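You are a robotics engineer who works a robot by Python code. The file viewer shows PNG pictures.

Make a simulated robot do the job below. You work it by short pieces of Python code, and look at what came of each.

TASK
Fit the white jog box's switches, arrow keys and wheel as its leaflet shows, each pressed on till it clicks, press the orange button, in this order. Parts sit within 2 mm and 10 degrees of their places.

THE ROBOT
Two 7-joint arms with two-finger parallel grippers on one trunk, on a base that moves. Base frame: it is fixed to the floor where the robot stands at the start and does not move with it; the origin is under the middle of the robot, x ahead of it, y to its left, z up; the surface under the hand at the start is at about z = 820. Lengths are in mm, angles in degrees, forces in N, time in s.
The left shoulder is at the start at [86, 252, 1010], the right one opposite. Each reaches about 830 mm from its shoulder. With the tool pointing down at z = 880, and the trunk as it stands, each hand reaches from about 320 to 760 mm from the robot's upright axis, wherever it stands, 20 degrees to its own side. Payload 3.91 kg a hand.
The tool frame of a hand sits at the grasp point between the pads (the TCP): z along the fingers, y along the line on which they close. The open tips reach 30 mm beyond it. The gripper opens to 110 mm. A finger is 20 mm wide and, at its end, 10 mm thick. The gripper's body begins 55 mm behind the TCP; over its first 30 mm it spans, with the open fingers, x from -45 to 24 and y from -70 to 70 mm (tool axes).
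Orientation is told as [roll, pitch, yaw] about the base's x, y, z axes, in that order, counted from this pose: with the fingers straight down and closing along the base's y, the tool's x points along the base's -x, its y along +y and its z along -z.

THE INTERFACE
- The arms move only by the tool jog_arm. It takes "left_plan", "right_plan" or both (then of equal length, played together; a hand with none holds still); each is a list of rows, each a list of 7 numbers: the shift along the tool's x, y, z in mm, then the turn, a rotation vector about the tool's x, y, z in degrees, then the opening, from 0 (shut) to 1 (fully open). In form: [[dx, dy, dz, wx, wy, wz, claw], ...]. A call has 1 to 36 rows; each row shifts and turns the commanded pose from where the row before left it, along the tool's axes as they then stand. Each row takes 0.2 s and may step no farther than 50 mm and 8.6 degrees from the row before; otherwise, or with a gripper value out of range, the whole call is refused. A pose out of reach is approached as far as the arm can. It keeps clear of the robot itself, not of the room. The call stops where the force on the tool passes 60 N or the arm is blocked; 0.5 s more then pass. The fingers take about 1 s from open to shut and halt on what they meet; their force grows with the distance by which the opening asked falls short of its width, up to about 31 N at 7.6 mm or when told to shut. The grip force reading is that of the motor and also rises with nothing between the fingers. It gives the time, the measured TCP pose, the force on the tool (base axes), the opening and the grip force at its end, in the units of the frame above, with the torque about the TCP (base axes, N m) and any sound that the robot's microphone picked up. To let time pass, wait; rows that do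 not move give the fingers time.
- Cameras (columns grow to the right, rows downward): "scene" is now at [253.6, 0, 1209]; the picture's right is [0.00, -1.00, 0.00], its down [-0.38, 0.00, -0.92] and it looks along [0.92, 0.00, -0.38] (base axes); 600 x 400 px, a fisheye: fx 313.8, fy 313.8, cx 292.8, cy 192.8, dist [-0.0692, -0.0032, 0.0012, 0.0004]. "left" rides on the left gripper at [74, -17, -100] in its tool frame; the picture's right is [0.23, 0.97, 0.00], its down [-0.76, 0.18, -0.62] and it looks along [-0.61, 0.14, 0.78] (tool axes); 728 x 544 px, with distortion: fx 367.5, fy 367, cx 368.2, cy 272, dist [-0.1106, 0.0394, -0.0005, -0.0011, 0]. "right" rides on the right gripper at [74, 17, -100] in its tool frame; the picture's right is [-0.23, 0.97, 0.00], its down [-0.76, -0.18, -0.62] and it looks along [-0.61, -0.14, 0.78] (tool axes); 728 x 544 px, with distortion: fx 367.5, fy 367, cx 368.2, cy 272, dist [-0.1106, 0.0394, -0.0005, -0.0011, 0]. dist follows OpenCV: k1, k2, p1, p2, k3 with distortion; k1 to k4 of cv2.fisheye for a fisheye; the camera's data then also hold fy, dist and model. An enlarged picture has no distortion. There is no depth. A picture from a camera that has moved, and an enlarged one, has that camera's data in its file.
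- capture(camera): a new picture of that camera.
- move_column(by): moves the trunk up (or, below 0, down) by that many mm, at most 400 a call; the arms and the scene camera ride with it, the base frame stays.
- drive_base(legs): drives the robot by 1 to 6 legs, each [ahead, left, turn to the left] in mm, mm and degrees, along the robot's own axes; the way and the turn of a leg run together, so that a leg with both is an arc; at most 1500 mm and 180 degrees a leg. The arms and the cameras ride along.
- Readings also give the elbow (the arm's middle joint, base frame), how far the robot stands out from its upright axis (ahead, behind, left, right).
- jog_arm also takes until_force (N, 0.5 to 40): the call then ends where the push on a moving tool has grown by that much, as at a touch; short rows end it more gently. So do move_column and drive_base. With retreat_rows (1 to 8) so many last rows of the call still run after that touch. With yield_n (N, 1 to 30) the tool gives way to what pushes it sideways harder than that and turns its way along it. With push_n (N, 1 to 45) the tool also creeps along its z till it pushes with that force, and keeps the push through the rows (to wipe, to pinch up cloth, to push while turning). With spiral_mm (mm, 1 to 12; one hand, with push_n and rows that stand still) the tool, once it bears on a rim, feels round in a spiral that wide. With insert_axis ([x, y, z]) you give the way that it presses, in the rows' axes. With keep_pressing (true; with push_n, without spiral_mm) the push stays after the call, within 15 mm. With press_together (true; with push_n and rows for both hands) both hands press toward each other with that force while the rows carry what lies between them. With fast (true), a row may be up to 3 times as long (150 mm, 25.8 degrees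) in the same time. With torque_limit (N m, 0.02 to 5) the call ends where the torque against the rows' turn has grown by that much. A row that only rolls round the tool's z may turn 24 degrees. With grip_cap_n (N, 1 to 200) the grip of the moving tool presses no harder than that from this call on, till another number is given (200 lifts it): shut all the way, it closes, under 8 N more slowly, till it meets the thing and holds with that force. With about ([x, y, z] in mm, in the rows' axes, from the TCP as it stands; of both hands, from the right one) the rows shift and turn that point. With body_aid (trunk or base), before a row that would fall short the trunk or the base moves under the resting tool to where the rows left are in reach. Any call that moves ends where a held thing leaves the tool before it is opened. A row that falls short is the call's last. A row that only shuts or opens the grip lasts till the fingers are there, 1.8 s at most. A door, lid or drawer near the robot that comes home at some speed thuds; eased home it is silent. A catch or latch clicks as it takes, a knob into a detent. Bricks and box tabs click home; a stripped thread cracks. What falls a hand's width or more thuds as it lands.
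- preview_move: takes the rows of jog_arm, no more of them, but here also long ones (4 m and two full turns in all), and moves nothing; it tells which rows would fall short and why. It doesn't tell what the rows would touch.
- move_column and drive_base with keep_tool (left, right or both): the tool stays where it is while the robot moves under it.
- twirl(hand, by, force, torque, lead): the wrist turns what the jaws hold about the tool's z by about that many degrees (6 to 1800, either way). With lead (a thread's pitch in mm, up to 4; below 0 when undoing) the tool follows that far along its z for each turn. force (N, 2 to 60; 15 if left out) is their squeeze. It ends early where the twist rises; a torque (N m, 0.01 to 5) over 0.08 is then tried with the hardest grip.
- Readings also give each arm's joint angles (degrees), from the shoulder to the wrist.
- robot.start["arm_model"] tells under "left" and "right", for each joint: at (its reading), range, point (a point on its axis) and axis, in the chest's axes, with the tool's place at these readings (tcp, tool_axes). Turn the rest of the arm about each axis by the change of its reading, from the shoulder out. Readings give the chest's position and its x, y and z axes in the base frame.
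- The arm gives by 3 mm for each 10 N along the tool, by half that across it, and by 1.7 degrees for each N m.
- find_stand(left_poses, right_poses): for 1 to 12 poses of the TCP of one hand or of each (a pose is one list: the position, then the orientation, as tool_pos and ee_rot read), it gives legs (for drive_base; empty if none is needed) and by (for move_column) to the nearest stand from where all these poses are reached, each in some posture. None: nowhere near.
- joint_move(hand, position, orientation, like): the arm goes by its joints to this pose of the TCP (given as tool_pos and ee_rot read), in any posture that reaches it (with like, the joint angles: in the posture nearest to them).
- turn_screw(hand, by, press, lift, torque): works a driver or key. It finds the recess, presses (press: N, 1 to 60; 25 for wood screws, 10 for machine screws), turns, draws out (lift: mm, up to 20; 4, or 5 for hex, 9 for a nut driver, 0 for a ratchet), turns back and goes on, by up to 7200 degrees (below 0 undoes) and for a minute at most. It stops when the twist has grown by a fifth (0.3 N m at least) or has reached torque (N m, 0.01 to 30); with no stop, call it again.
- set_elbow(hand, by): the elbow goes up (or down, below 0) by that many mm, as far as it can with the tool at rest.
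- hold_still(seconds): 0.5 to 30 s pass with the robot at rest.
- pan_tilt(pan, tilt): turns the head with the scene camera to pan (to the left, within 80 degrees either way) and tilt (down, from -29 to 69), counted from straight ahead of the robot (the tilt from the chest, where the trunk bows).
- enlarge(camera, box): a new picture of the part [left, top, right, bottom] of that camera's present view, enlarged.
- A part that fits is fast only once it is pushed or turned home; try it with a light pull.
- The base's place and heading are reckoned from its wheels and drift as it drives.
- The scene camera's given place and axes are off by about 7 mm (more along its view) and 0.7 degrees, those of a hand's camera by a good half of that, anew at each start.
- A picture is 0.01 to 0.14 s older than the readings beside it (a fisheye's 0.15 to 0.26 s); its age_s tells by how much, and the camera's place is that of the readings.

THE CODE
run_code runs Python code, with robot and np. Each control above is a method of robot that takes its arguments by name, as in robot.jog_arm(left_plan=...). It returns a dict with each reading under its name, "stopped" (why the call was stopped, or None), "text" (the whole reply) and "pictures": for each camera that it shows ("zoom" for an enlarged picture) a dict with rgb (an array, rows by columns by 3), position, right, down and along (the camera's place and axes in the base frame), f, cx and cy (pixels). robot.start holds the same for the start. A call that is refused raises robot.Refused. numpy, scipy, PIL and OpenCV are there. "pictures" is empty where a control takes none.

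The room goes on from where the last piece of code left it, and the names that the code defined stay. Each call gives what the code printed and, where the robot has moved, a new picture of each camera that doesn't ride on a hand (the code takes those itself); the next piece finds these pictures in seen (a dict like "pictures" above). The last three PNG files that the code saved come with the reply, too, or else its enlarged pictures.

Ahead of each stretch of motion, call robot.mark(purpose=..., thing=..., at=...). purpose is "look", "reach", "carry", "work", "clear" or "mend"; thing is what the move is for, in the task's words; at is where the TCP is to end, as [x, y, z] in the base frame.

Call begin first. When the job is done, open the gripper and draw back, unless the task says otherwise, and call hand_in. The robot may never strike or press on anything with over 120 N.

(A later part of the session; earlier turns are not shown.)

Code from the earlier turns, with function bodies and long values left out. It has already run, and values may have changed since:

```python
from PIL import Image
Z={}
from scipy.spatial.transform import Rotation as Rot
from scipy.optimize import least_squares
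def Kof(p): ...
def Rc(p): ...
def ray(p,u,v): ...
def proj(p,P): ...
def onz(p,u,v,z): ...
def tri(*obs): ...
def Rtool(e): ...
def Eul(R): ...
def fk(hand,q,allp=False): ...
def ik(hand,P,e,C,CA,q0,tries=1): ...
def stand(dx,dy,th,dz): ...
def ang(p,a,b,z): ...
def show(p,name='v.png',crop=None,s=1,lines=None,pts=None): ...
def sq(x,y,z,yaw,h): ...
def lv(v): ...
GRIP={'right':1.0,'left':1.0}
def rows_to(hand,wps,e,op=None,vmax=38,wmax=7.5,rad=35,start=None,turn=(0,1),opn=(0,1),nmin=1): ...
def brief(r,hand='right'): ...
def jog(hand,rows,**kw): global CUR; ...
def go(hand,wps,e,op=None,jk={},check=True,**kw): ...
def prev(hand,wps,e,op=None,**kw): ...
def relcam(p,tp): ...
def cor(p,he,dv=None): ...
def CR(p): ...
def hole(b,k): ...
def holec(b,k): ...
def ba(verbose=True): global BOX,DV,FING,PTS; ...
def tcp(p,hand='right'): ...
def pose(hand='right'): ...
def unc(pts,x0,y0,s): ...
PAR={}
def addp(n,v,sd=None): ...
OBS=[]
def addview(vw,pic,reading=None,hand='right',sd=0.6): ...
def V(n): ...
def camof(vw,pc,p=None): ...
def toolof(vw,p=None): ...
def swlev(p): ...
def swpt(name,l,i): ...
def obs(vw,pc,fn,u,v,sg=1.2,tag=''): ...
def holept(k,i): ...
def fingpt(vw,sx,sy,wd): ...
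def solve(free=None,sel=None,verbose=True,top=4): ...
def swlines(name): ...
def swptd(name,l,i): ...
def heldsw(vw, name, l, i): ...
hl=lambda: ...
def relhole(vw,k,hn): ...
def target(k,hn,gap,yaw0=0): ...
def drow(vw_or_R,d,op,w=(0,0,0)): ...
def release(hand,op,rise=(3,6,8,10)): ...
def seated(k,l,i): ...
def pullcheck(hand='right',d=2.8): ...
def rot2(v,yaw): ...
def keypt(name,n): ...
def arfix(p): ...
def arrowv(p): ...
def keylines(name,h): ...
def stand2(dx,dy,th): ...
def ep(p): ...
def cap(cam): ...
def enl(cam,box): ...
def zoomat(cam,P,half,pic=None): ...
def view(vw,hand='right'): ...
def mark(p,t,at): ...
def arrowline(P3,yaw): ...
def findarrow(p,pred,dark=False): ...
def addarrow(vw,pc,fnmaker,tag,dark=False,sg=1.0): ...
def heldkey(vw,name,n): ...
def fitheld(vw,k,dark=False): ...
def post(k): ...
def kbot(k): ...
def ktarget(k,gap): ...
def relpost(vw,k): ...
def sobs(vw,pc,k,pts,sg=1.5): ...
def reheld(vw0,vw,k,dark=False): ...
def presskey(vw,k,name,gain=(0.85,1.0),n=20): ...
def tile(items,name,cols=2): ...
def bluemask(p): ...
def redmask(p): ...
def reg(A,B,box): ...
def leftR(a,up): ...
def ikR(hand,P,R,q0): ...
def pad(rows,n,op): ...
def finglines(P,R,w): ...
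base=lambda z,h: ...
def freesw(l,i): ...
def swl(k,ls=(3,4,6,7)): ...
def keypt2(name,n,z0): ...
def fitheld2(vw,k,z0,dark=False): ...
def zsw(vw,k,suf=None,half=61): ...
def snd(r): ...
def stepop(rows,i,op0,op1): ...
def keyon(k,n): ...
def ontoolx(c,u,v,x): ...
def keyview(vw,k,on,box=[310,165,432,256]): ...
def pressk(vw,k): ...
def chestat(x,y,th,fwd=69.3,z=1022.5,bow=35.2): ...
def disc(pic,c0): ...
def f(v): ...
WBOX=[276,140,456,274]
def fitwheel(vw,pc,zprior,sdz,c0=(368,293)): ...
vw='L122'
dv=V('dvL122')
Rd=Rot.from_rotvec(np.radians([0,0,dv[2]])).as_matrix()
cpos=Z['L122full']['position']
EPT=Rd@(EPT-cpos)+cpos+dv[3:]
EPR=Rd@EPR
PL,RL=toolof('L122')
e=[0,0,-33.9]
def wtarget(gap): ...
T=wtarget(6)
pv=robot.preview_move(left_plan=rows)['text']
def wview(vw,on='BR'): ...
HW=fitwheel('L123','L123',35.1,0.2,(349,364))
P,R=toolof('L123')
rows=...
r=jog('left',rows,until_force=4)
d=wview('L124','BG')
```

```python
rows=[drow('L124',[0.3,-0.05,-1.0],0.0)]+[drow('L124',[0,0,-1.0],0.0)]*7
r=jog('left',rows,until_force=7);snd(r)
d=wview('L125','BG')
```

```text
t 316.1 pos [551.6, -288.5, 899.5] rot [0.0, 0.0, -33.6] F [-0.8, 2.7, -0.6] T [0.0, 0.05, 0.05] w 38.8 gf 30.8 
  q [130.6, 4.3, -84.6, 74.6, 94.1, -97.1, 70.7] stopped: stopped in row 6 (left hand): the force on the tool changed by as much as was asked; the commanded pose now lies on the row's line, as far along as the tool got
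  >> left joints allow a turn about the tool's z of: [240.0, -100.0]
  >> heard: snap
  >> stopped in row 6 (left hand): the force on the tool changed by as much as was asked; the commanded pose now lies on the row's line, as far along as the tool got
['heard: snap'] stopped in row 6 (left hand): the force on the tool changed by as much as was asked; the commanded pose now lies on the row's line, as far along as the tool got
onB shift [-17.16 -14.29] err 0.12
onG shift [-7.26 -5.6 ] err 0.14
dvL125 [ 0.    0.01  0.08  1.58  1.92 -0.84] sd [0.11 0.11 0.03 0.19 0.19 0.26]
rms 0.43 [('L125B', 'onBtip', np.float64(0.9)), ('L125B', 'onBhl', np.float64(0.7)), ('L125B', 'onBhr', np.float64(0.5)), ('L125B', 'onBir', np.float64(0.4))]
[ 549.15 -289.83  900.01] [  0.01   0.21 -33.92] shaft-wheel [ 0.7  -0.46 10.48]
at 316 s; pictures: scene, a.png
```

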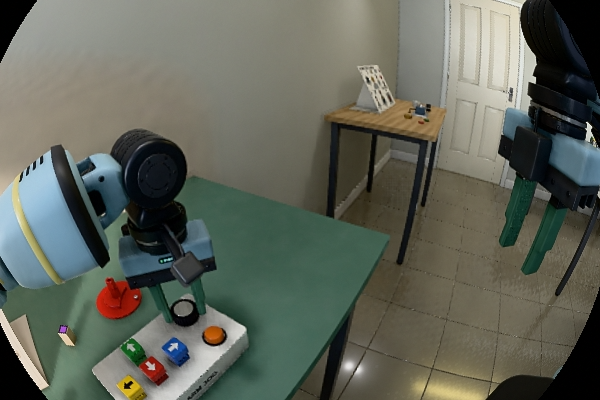

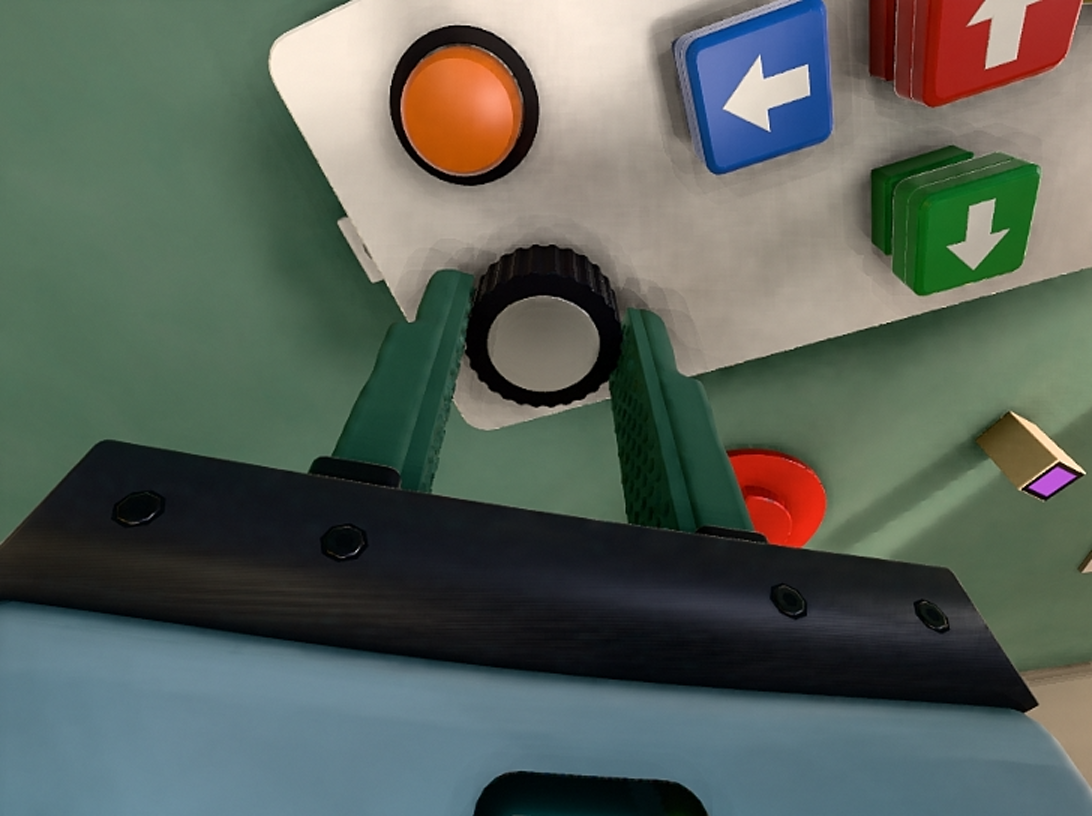

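```python
mark('clear','wheel',[549.3,-290,925])
r=jog('left',[[0,0,0,0,0,0,0.46]]);snd(r)
b1=[(350,108),(530,300),(500,180),(300,120),(250,165),(218,270),(385,462),(480,425),(520,365)]
b2=[(130,150),(67,210),(359,345),(320,408),(200,167),(280,216),(340,290),(100,295)]
def f(v):return [np.hypot(*(onz(camof(vw,vw+'o'),u,w,v[2])[:2]-v[:2]))-v[3] for vw,b in(('L123',b1),('L122',b2)) for u,w in b]
s=least_squares(f,[494.7,-289.3,869,11],loss='soft_l1',f_scale=0.3);BTN=s.x;print(BTN,np.std(s.fun))
d=wview('L126','BG');Z['L126']=enl('left',WBOX);show(Z['L126'],'b.png')
hw=fitwheel('L126','L126',35.1,3,(349,364));P,R=toolof('L126');print('wheel bottom centre',P+R@hw,V('shaft'))
```

```text
t 316.6 pos [550.7, -289.4, 898.2] rot [0.0, 0.1, -33.6] F [-0.7, -0.4, 0.5] T [0.04, -0.01, 0.03] w 51.0 gf 0.1 
  q [130.6, 4.2, -84.6, 74.3, 94.0, -97.1, 70.6] stopped: None
  >> left_mean force: [-0.47, 1.09, -0.36]
  >> right_mean force: [-0.05, -0.14, 0.11]
  >> left joints allow a turn about the tool's z of: [240.0, -100.0]
[] None
[ 495.36 -288.3   869.84   11.43] 0.20757260265672553
onB shift [-27.33 -22.79] err 0.12
onG shift [-21.11 -17.72] err 0.14
dvL126 [ 0.03 -0.01  0.01  0.31  2.15  0.6 ] sd [0.11 0.11 0.03 0.19 0.19 0.26]
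rms 0.51 [('L126B', 'onBtip', np.float64(1.1)), ('L126G', 'onGtr', np.float64(0.7)), ('L126B', 'onBhr', np.float64(0.6)), ('L126G', 'onGtip', np.float64(0.5))]
[ 549.86 -290.93  900.07] [ -0.06   0.18 -33.9 ] shaft-wheel [-0.    0.69 10.42]
wheel bottom centre in tool [ 1.79  0.29 34.87] 0.54 45
wheel bottom centre [ 548.42 -289.66  865.2 ] [ 549.21 -290.14  875.41]
at 317 s; pictures: scene, a.png, b.png
```

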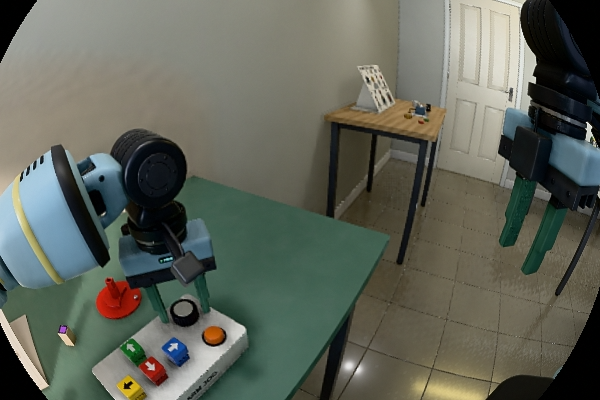

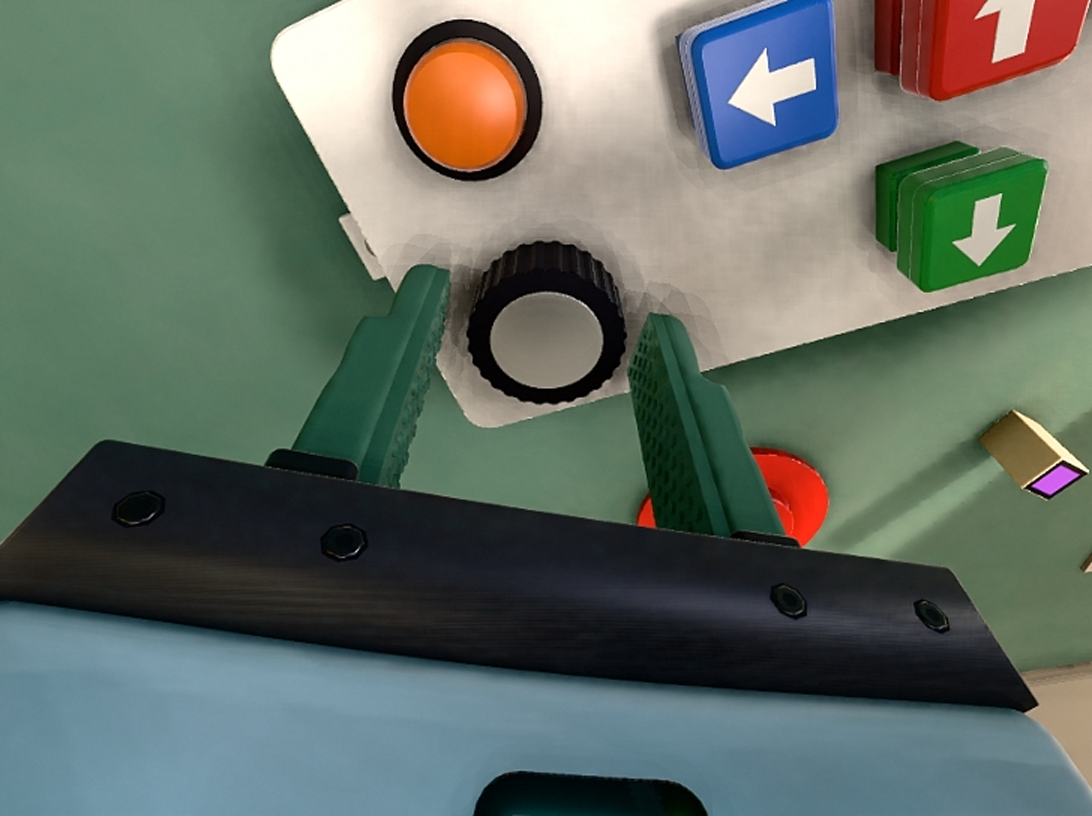

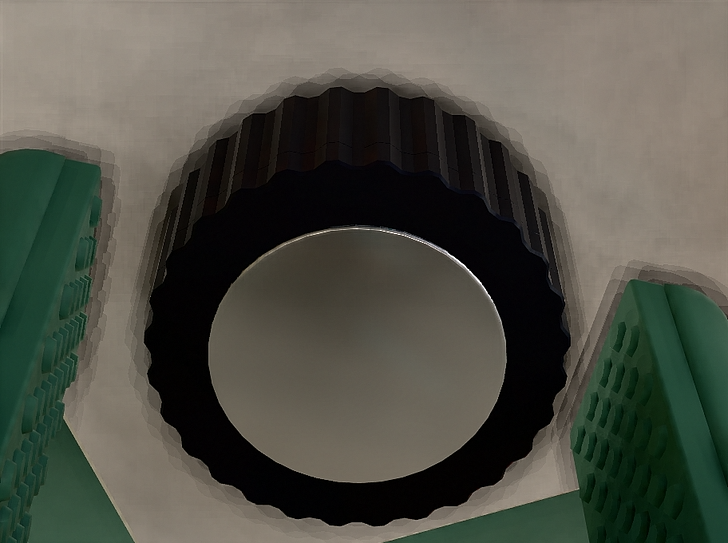

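```python
P,R=toolof('L126');H=np.array([BTN[0],BTN[1],911.])
up=[[0,0,-5.,0,0,0,0.46],[0,0,-9.,0,0,0,0.46],[0,0,-9.,0,0,0,0.46]]
P1=P+R@np.array([0,0,-23.])
rows=rows_to('left',[[P1[0]-8,P1[1],931],[H[0]+4,H[1],928],H],e,0.46,start=(P1,R),vmax=16,rad=12)
rows=up+stepop(rows,1,0.46,0.0)
pv=robot.preview_move(left_plan=rows+[[0,0,20,0,0,0,0]])['text'];print(len(rows),pv)
assert 'every row is in reach' in pv
mark('reach','orange button',[BTN[0],BTN[1],BTN[2]+30])
r=jog('left',rows);snd(r)
view('L127','left');show(Z['L127full'],'a.png',s=1.5)
Z['S127']=enl('scene',[85,280,265,400]);show(Z['S127'],'b.png')
print(toolof('L127')[0])
```

```text
10 every row is in reach
t 319.0 pos [497.3, -287.5, 910.2] rot [-0.1, 0.0, -33.6] F [0.0, 0.2, 0.2] T [0.02, -0.01, 0.0] w 0.0 gf 23.8 
  q [131.0, 2.0, -82.5, 80.9, 95.0, -98.5, 79.7] stopped: None
  >> left joints allow a turn about the tool's z of: [250.0, -90.0]
[] None
[ 494.46 -289.23  911.56]
at 319 s; pictures: scene, a.png, b.png
```

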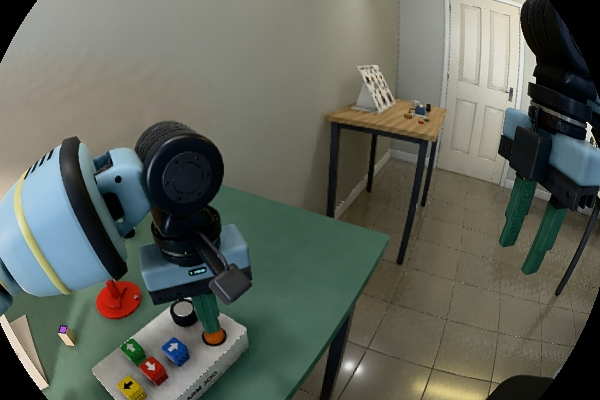

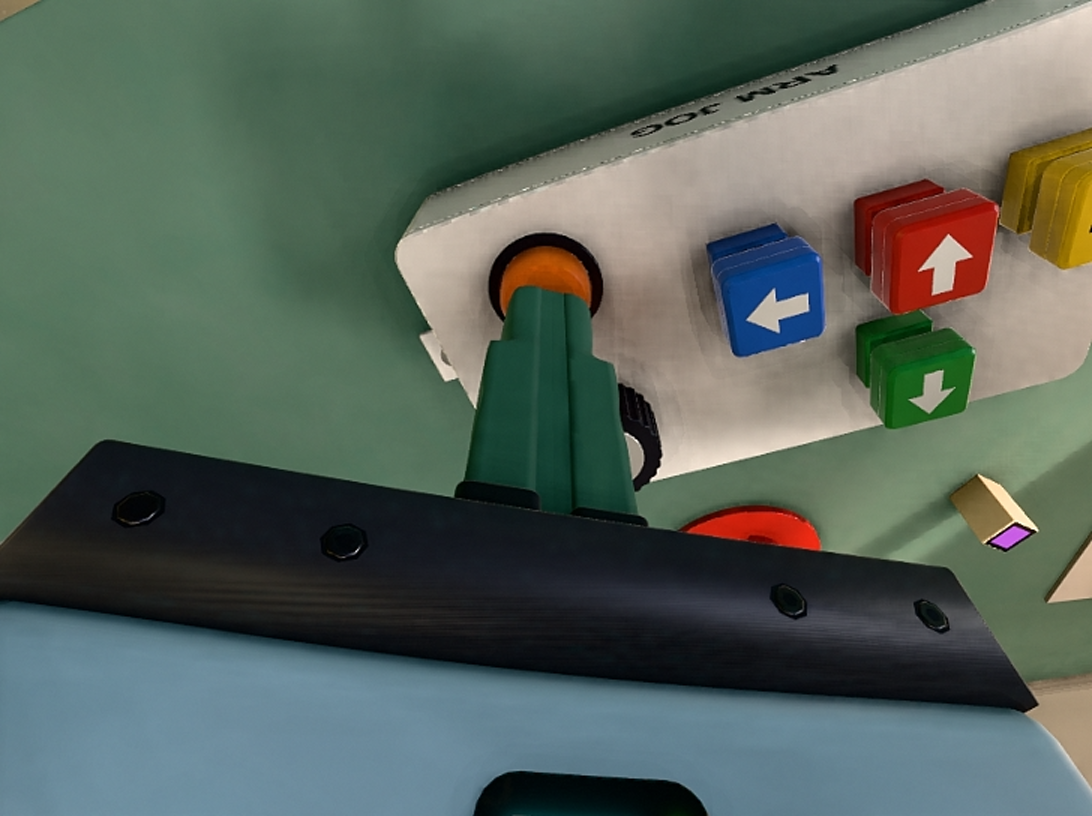

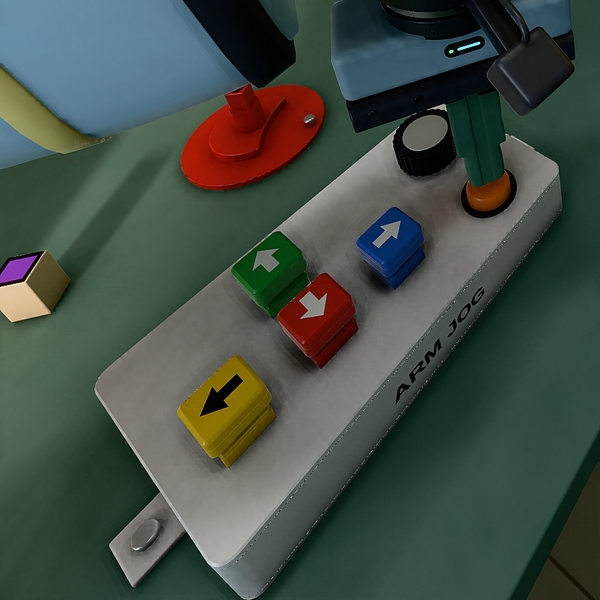

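```python
mark('work','orange button',[BTN[0],BTN[1],BTN[2]+26])
rows=[drow('L127',[0.4,0.4,-3],0.0),drow('L127',[0.3,0.3,-4],0.0),drow('L127',[0,0,-3],0.0)]+[drow('L127',[0,0,-1.3],0.0)]*9
r=jog('left',rows,until_force=12);snd(r)
view('L128','left');show(Z['L128full'],'a.png',s=1.5)
Z['S128']=zoomat('scene',[495,-288,868],22);show(Z['S128'],'b.png')
print(toolof('L128')[0])
```

```text
t 321.9 pos [498.3, -285.8, 898.5] rot [-0.4, -0.4, -33.6] F [-1.3, -1.2, 2.1] T [0.0, 0.03, 0.05] w 0.0 gf 24.1 
  q [130.8, 2.8, -84.1, 82.4, 94.6, -96.5, 80.0] stopped: stopped in row 12 (left hand): the force on the tool changed by as much as was asked; the commanded pose now lies on the row's line, as far along as the tool got
  >> left joints allow a turn about the tool's z of: [250.0, -90.0]
  >> heard: click
  >> stopped in row 12 (left hand): the force on the tool changed by as much as was asked; the commanded pose now lies on the row's line, as far along as the tool got
['heard: click'] stopped in row 12 (left hand): the force on the tool changed by as much as was asked; the commanded pose now lies on the row's line, as far along as the tool got
[ 495.3  -287.48  900.09]
at 322 s; pictures: scene, a.png, b.png
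```

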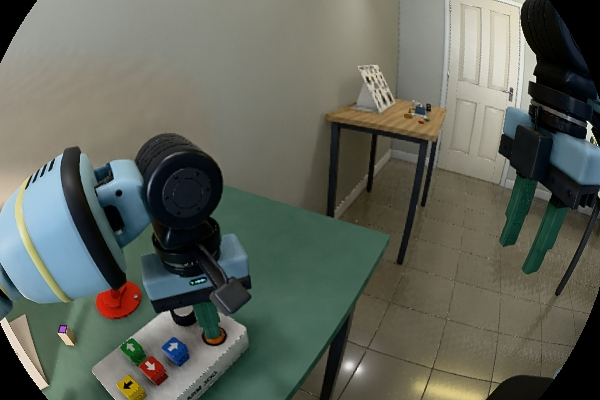

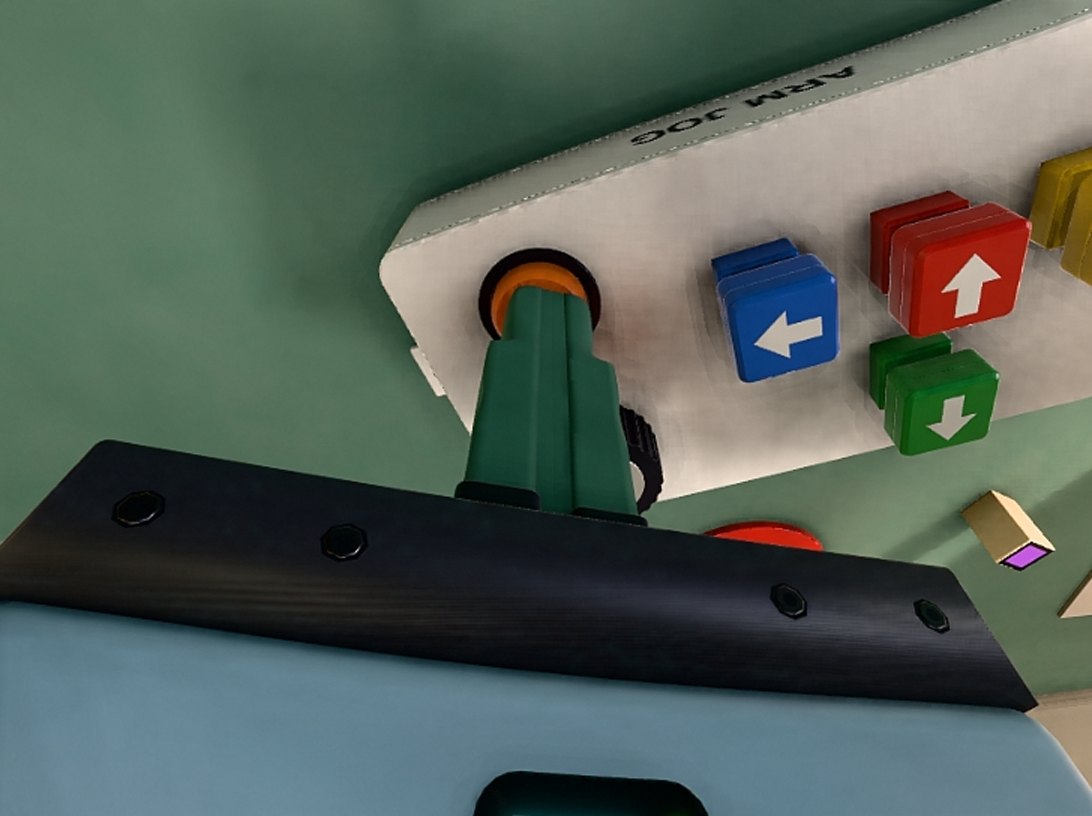

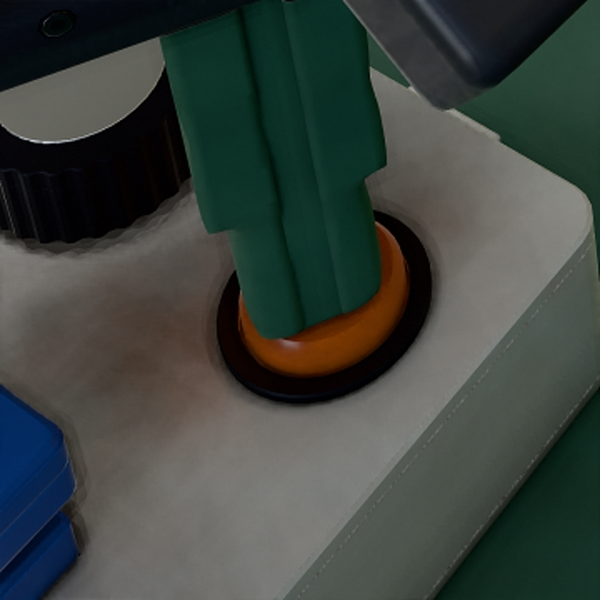

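```python
P,R=pose('left');Hh=np.array([P[0]-5,P[1]+25,1020.])
rows=rows_to('left',[[P[0],P[1],960],Hh],e,0.0,start=(P,R),vmax=24,rad=25)
Q=P.copy();out=[]
for w in rows:
    out.append(w[:6]+[1.0 if Q[2]>945 else 0.0]);Q=Q+R@np.array(w[:3])
out+=[[0,0,0,0,0,0,1.0]]
rr_=[[0,0,0,0,0,0,1.0]]*len(out)
pv=robot.preview_move(left_plan=out)['text'];print(len(out),pv,[w[6] for w in out])
assert 'every row is in reach' in pv
mark('clear','orange button',Hh)
r=robot.jog_arm(left_plan=out,right_plan=rr_);CUR=r;GRIP['left']=GRIP['right']=1.0;brief(r,'left');brief(r,'right');snd(r)
view('L129','left');show(Z['L129full'],'a.png',s=1.5)
Z['S129']=enl('scene',[85,280,265,400]);show(Z['S129'],'b.png')
```

```text
9 every row is in reach [0.0, 0.0, 0.0, 0.0, 1.0, 1.0, 1.0, 1.0, 1.0]
t 323.8 pos [492.8, -261.1, 1017.6] rot [0.4, 0.0, -33.6] F [0.6, -0.2, 0.0] T [-0.02, -0.01, 0.01] w 109.6 gf 0.0 
  q [144.1, 3.8, -80.5, 79.6, 107.3, -103.9, 79.4] stopped: None
  >> left joints allow a turn about the tool's z of: [250.0, -100.0]
  >> right joints allow a turn about the tool's z of: [210.0, -170.0]
t 323.8 pos [187.4, -395.3, 1065.4] rot [0.0, -0.2, 33.2] F [1.1, -0.3, 0.1] T [-0.01, -0.03, 0.02] w 110.1 gf 0.0 
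  q [41.7, 118.5, 33.0, 128.8, 137.4, -98.5, -17.1] stopped: None
  >> left joints allow a turn about the tool's z of: [250.0, -100.0]
  >> right joints allow a turn about the tool's z of: [210.0, -170.0]
[] None
at 324 s; pictures: scene, a.png, b.png
```

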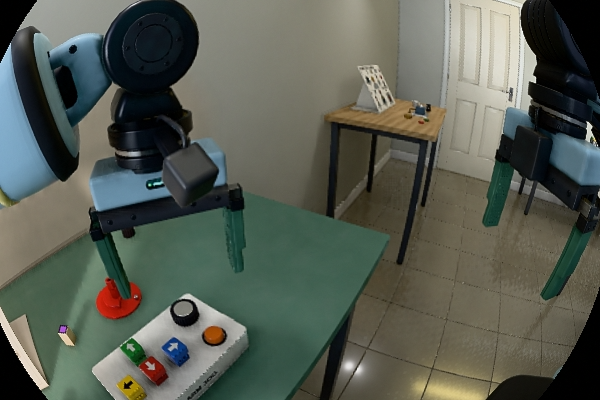

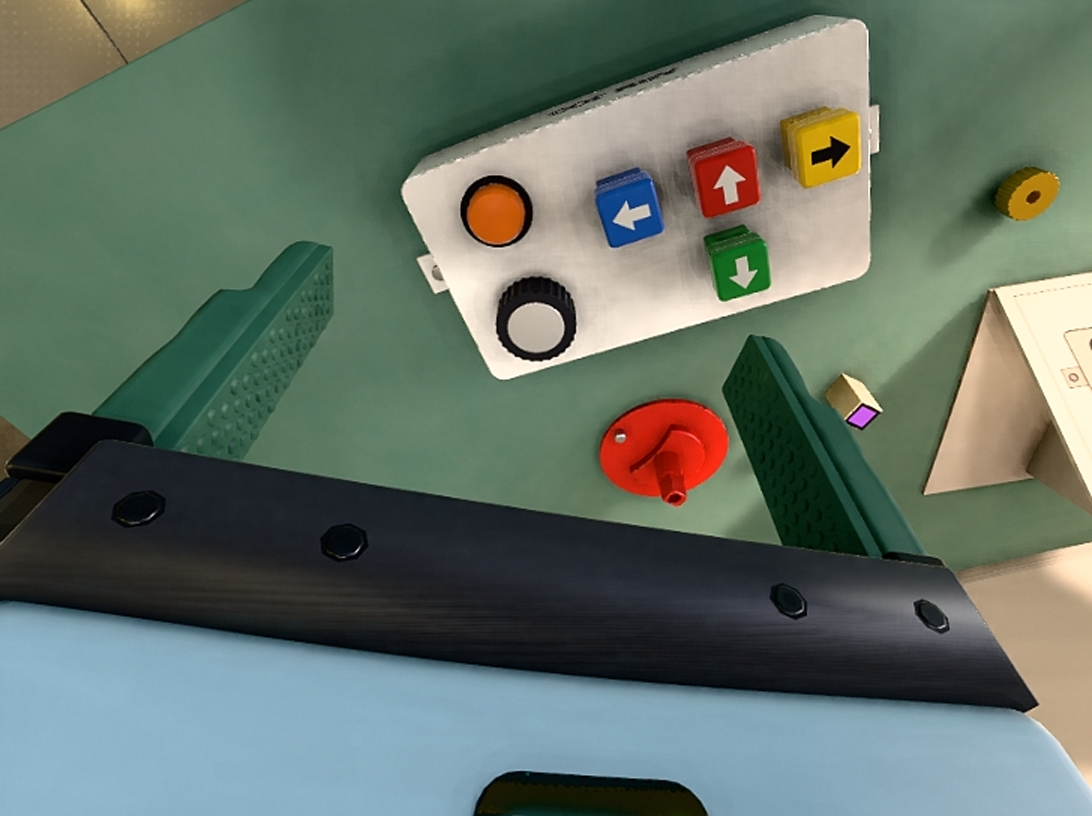

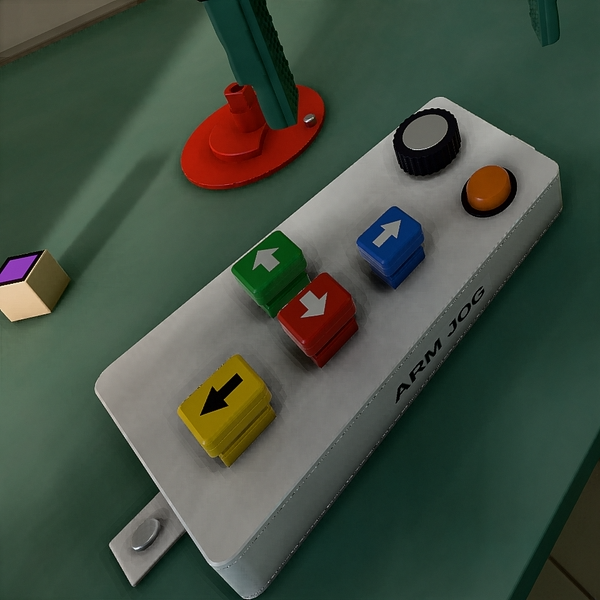

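```python
vw='L129';PAR['dv'+vw][2][3:]=2;PAR['dv'+vw][2][:3]=0.2
for kk in 'BRGY':
    Z[vw+kk]=zoomat('left',post(kk)+[0,0,5],50,pic=camof(vw,vw+'full'))
    addarrow(vw,vw+kk,lambda n:keyon(kk,n),'on'+kk,kk=='Y')
solve(['dv'+vw],lambda o:o[0]==vw)
for kk in 'BRGY':addp('on'+kk,[0,0,0],[3,3,10])
solve(['on'+k for k in 'BRGY'],lambda o:o[0]==vw)
Z[vw+'w']=zoomat('left',[549.2,-290.1,881],45,pic=camof(vw,vw+'full'));c=camof(vw,vw+'w')
dd=disc(Z[vw+'w'],(364,271));c6=camof('L126','L126');d6=disc(Z['L126'],(357,355))
f=lambda v:[np.hypot(*(onz(cc,u,w,v[2])[:2]-v[:2]))-v[3] for cc,q in((c,dd),(c6,d6)) for u,w in q]
s=least_squares(f,[549,-290,882,13.8],loss='soft_l1',f_scale=0.1);print('wheel disc',s.x,'shaft',V('shaft'))
Z['fin']=enl('left',[255,0,600,258]);Image.fromarray(Z['fin']['rgb'][::-1,::-1]).save('a.png')
```

```text
onB shift [-9.54 -4.14] err 0.11
onR shift [-6.6  -4.97] err 0.1
onG shift [-5.74 -2.91] err 0.1
onY shift [-5.03 -5.67] err 0.09
dvL129 [ 0.01  0.05 -0.02  0.62  1.63 -0.3 ] sd [0.12 0.11 0.04 0.41 0.53 0.31]
rms 0.51 [('L129G', 'onGhl', np.float64(1.2)), ('L129B', 'onBtip', np.float64(1.0)), ('L129R', 'onRtip', np.float64(0.8)), ('L129Y', 'onYhl', np.float64(0.7))]
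onB [-0.01 -0.08  0.04] sd [0.04 0.03 0.3 ]
onR [ 0.02 -0.02 -0.29] sd [0.04 0.03 0.29]
onG [0.01 0.01 0.19] sd [0.04 0.04 0.33]
onY [ 0.02 -0.04  0.07] sd [0.04 0.03 0.28]
rms 0.35 [('L129G', 'onGhl', np.float64(0.7)), ('L129R', 'onRtip', np.float64(0.6)), ('L129G', 'onGtip', np.float64(0.6)), ('L129B', 'onBtip', np.float64(0.6))]
wheel disc [ 549.17 -289.95  880.9    13.97] shaft [ 549.21 -290.14  875.41]
at 324 s; pictures: a.png
```

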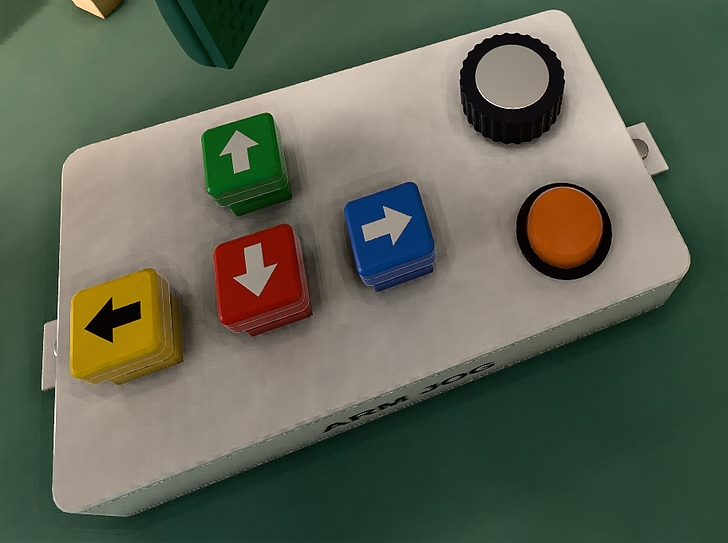

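Request:
hand_in()

```text
Handed in.
```

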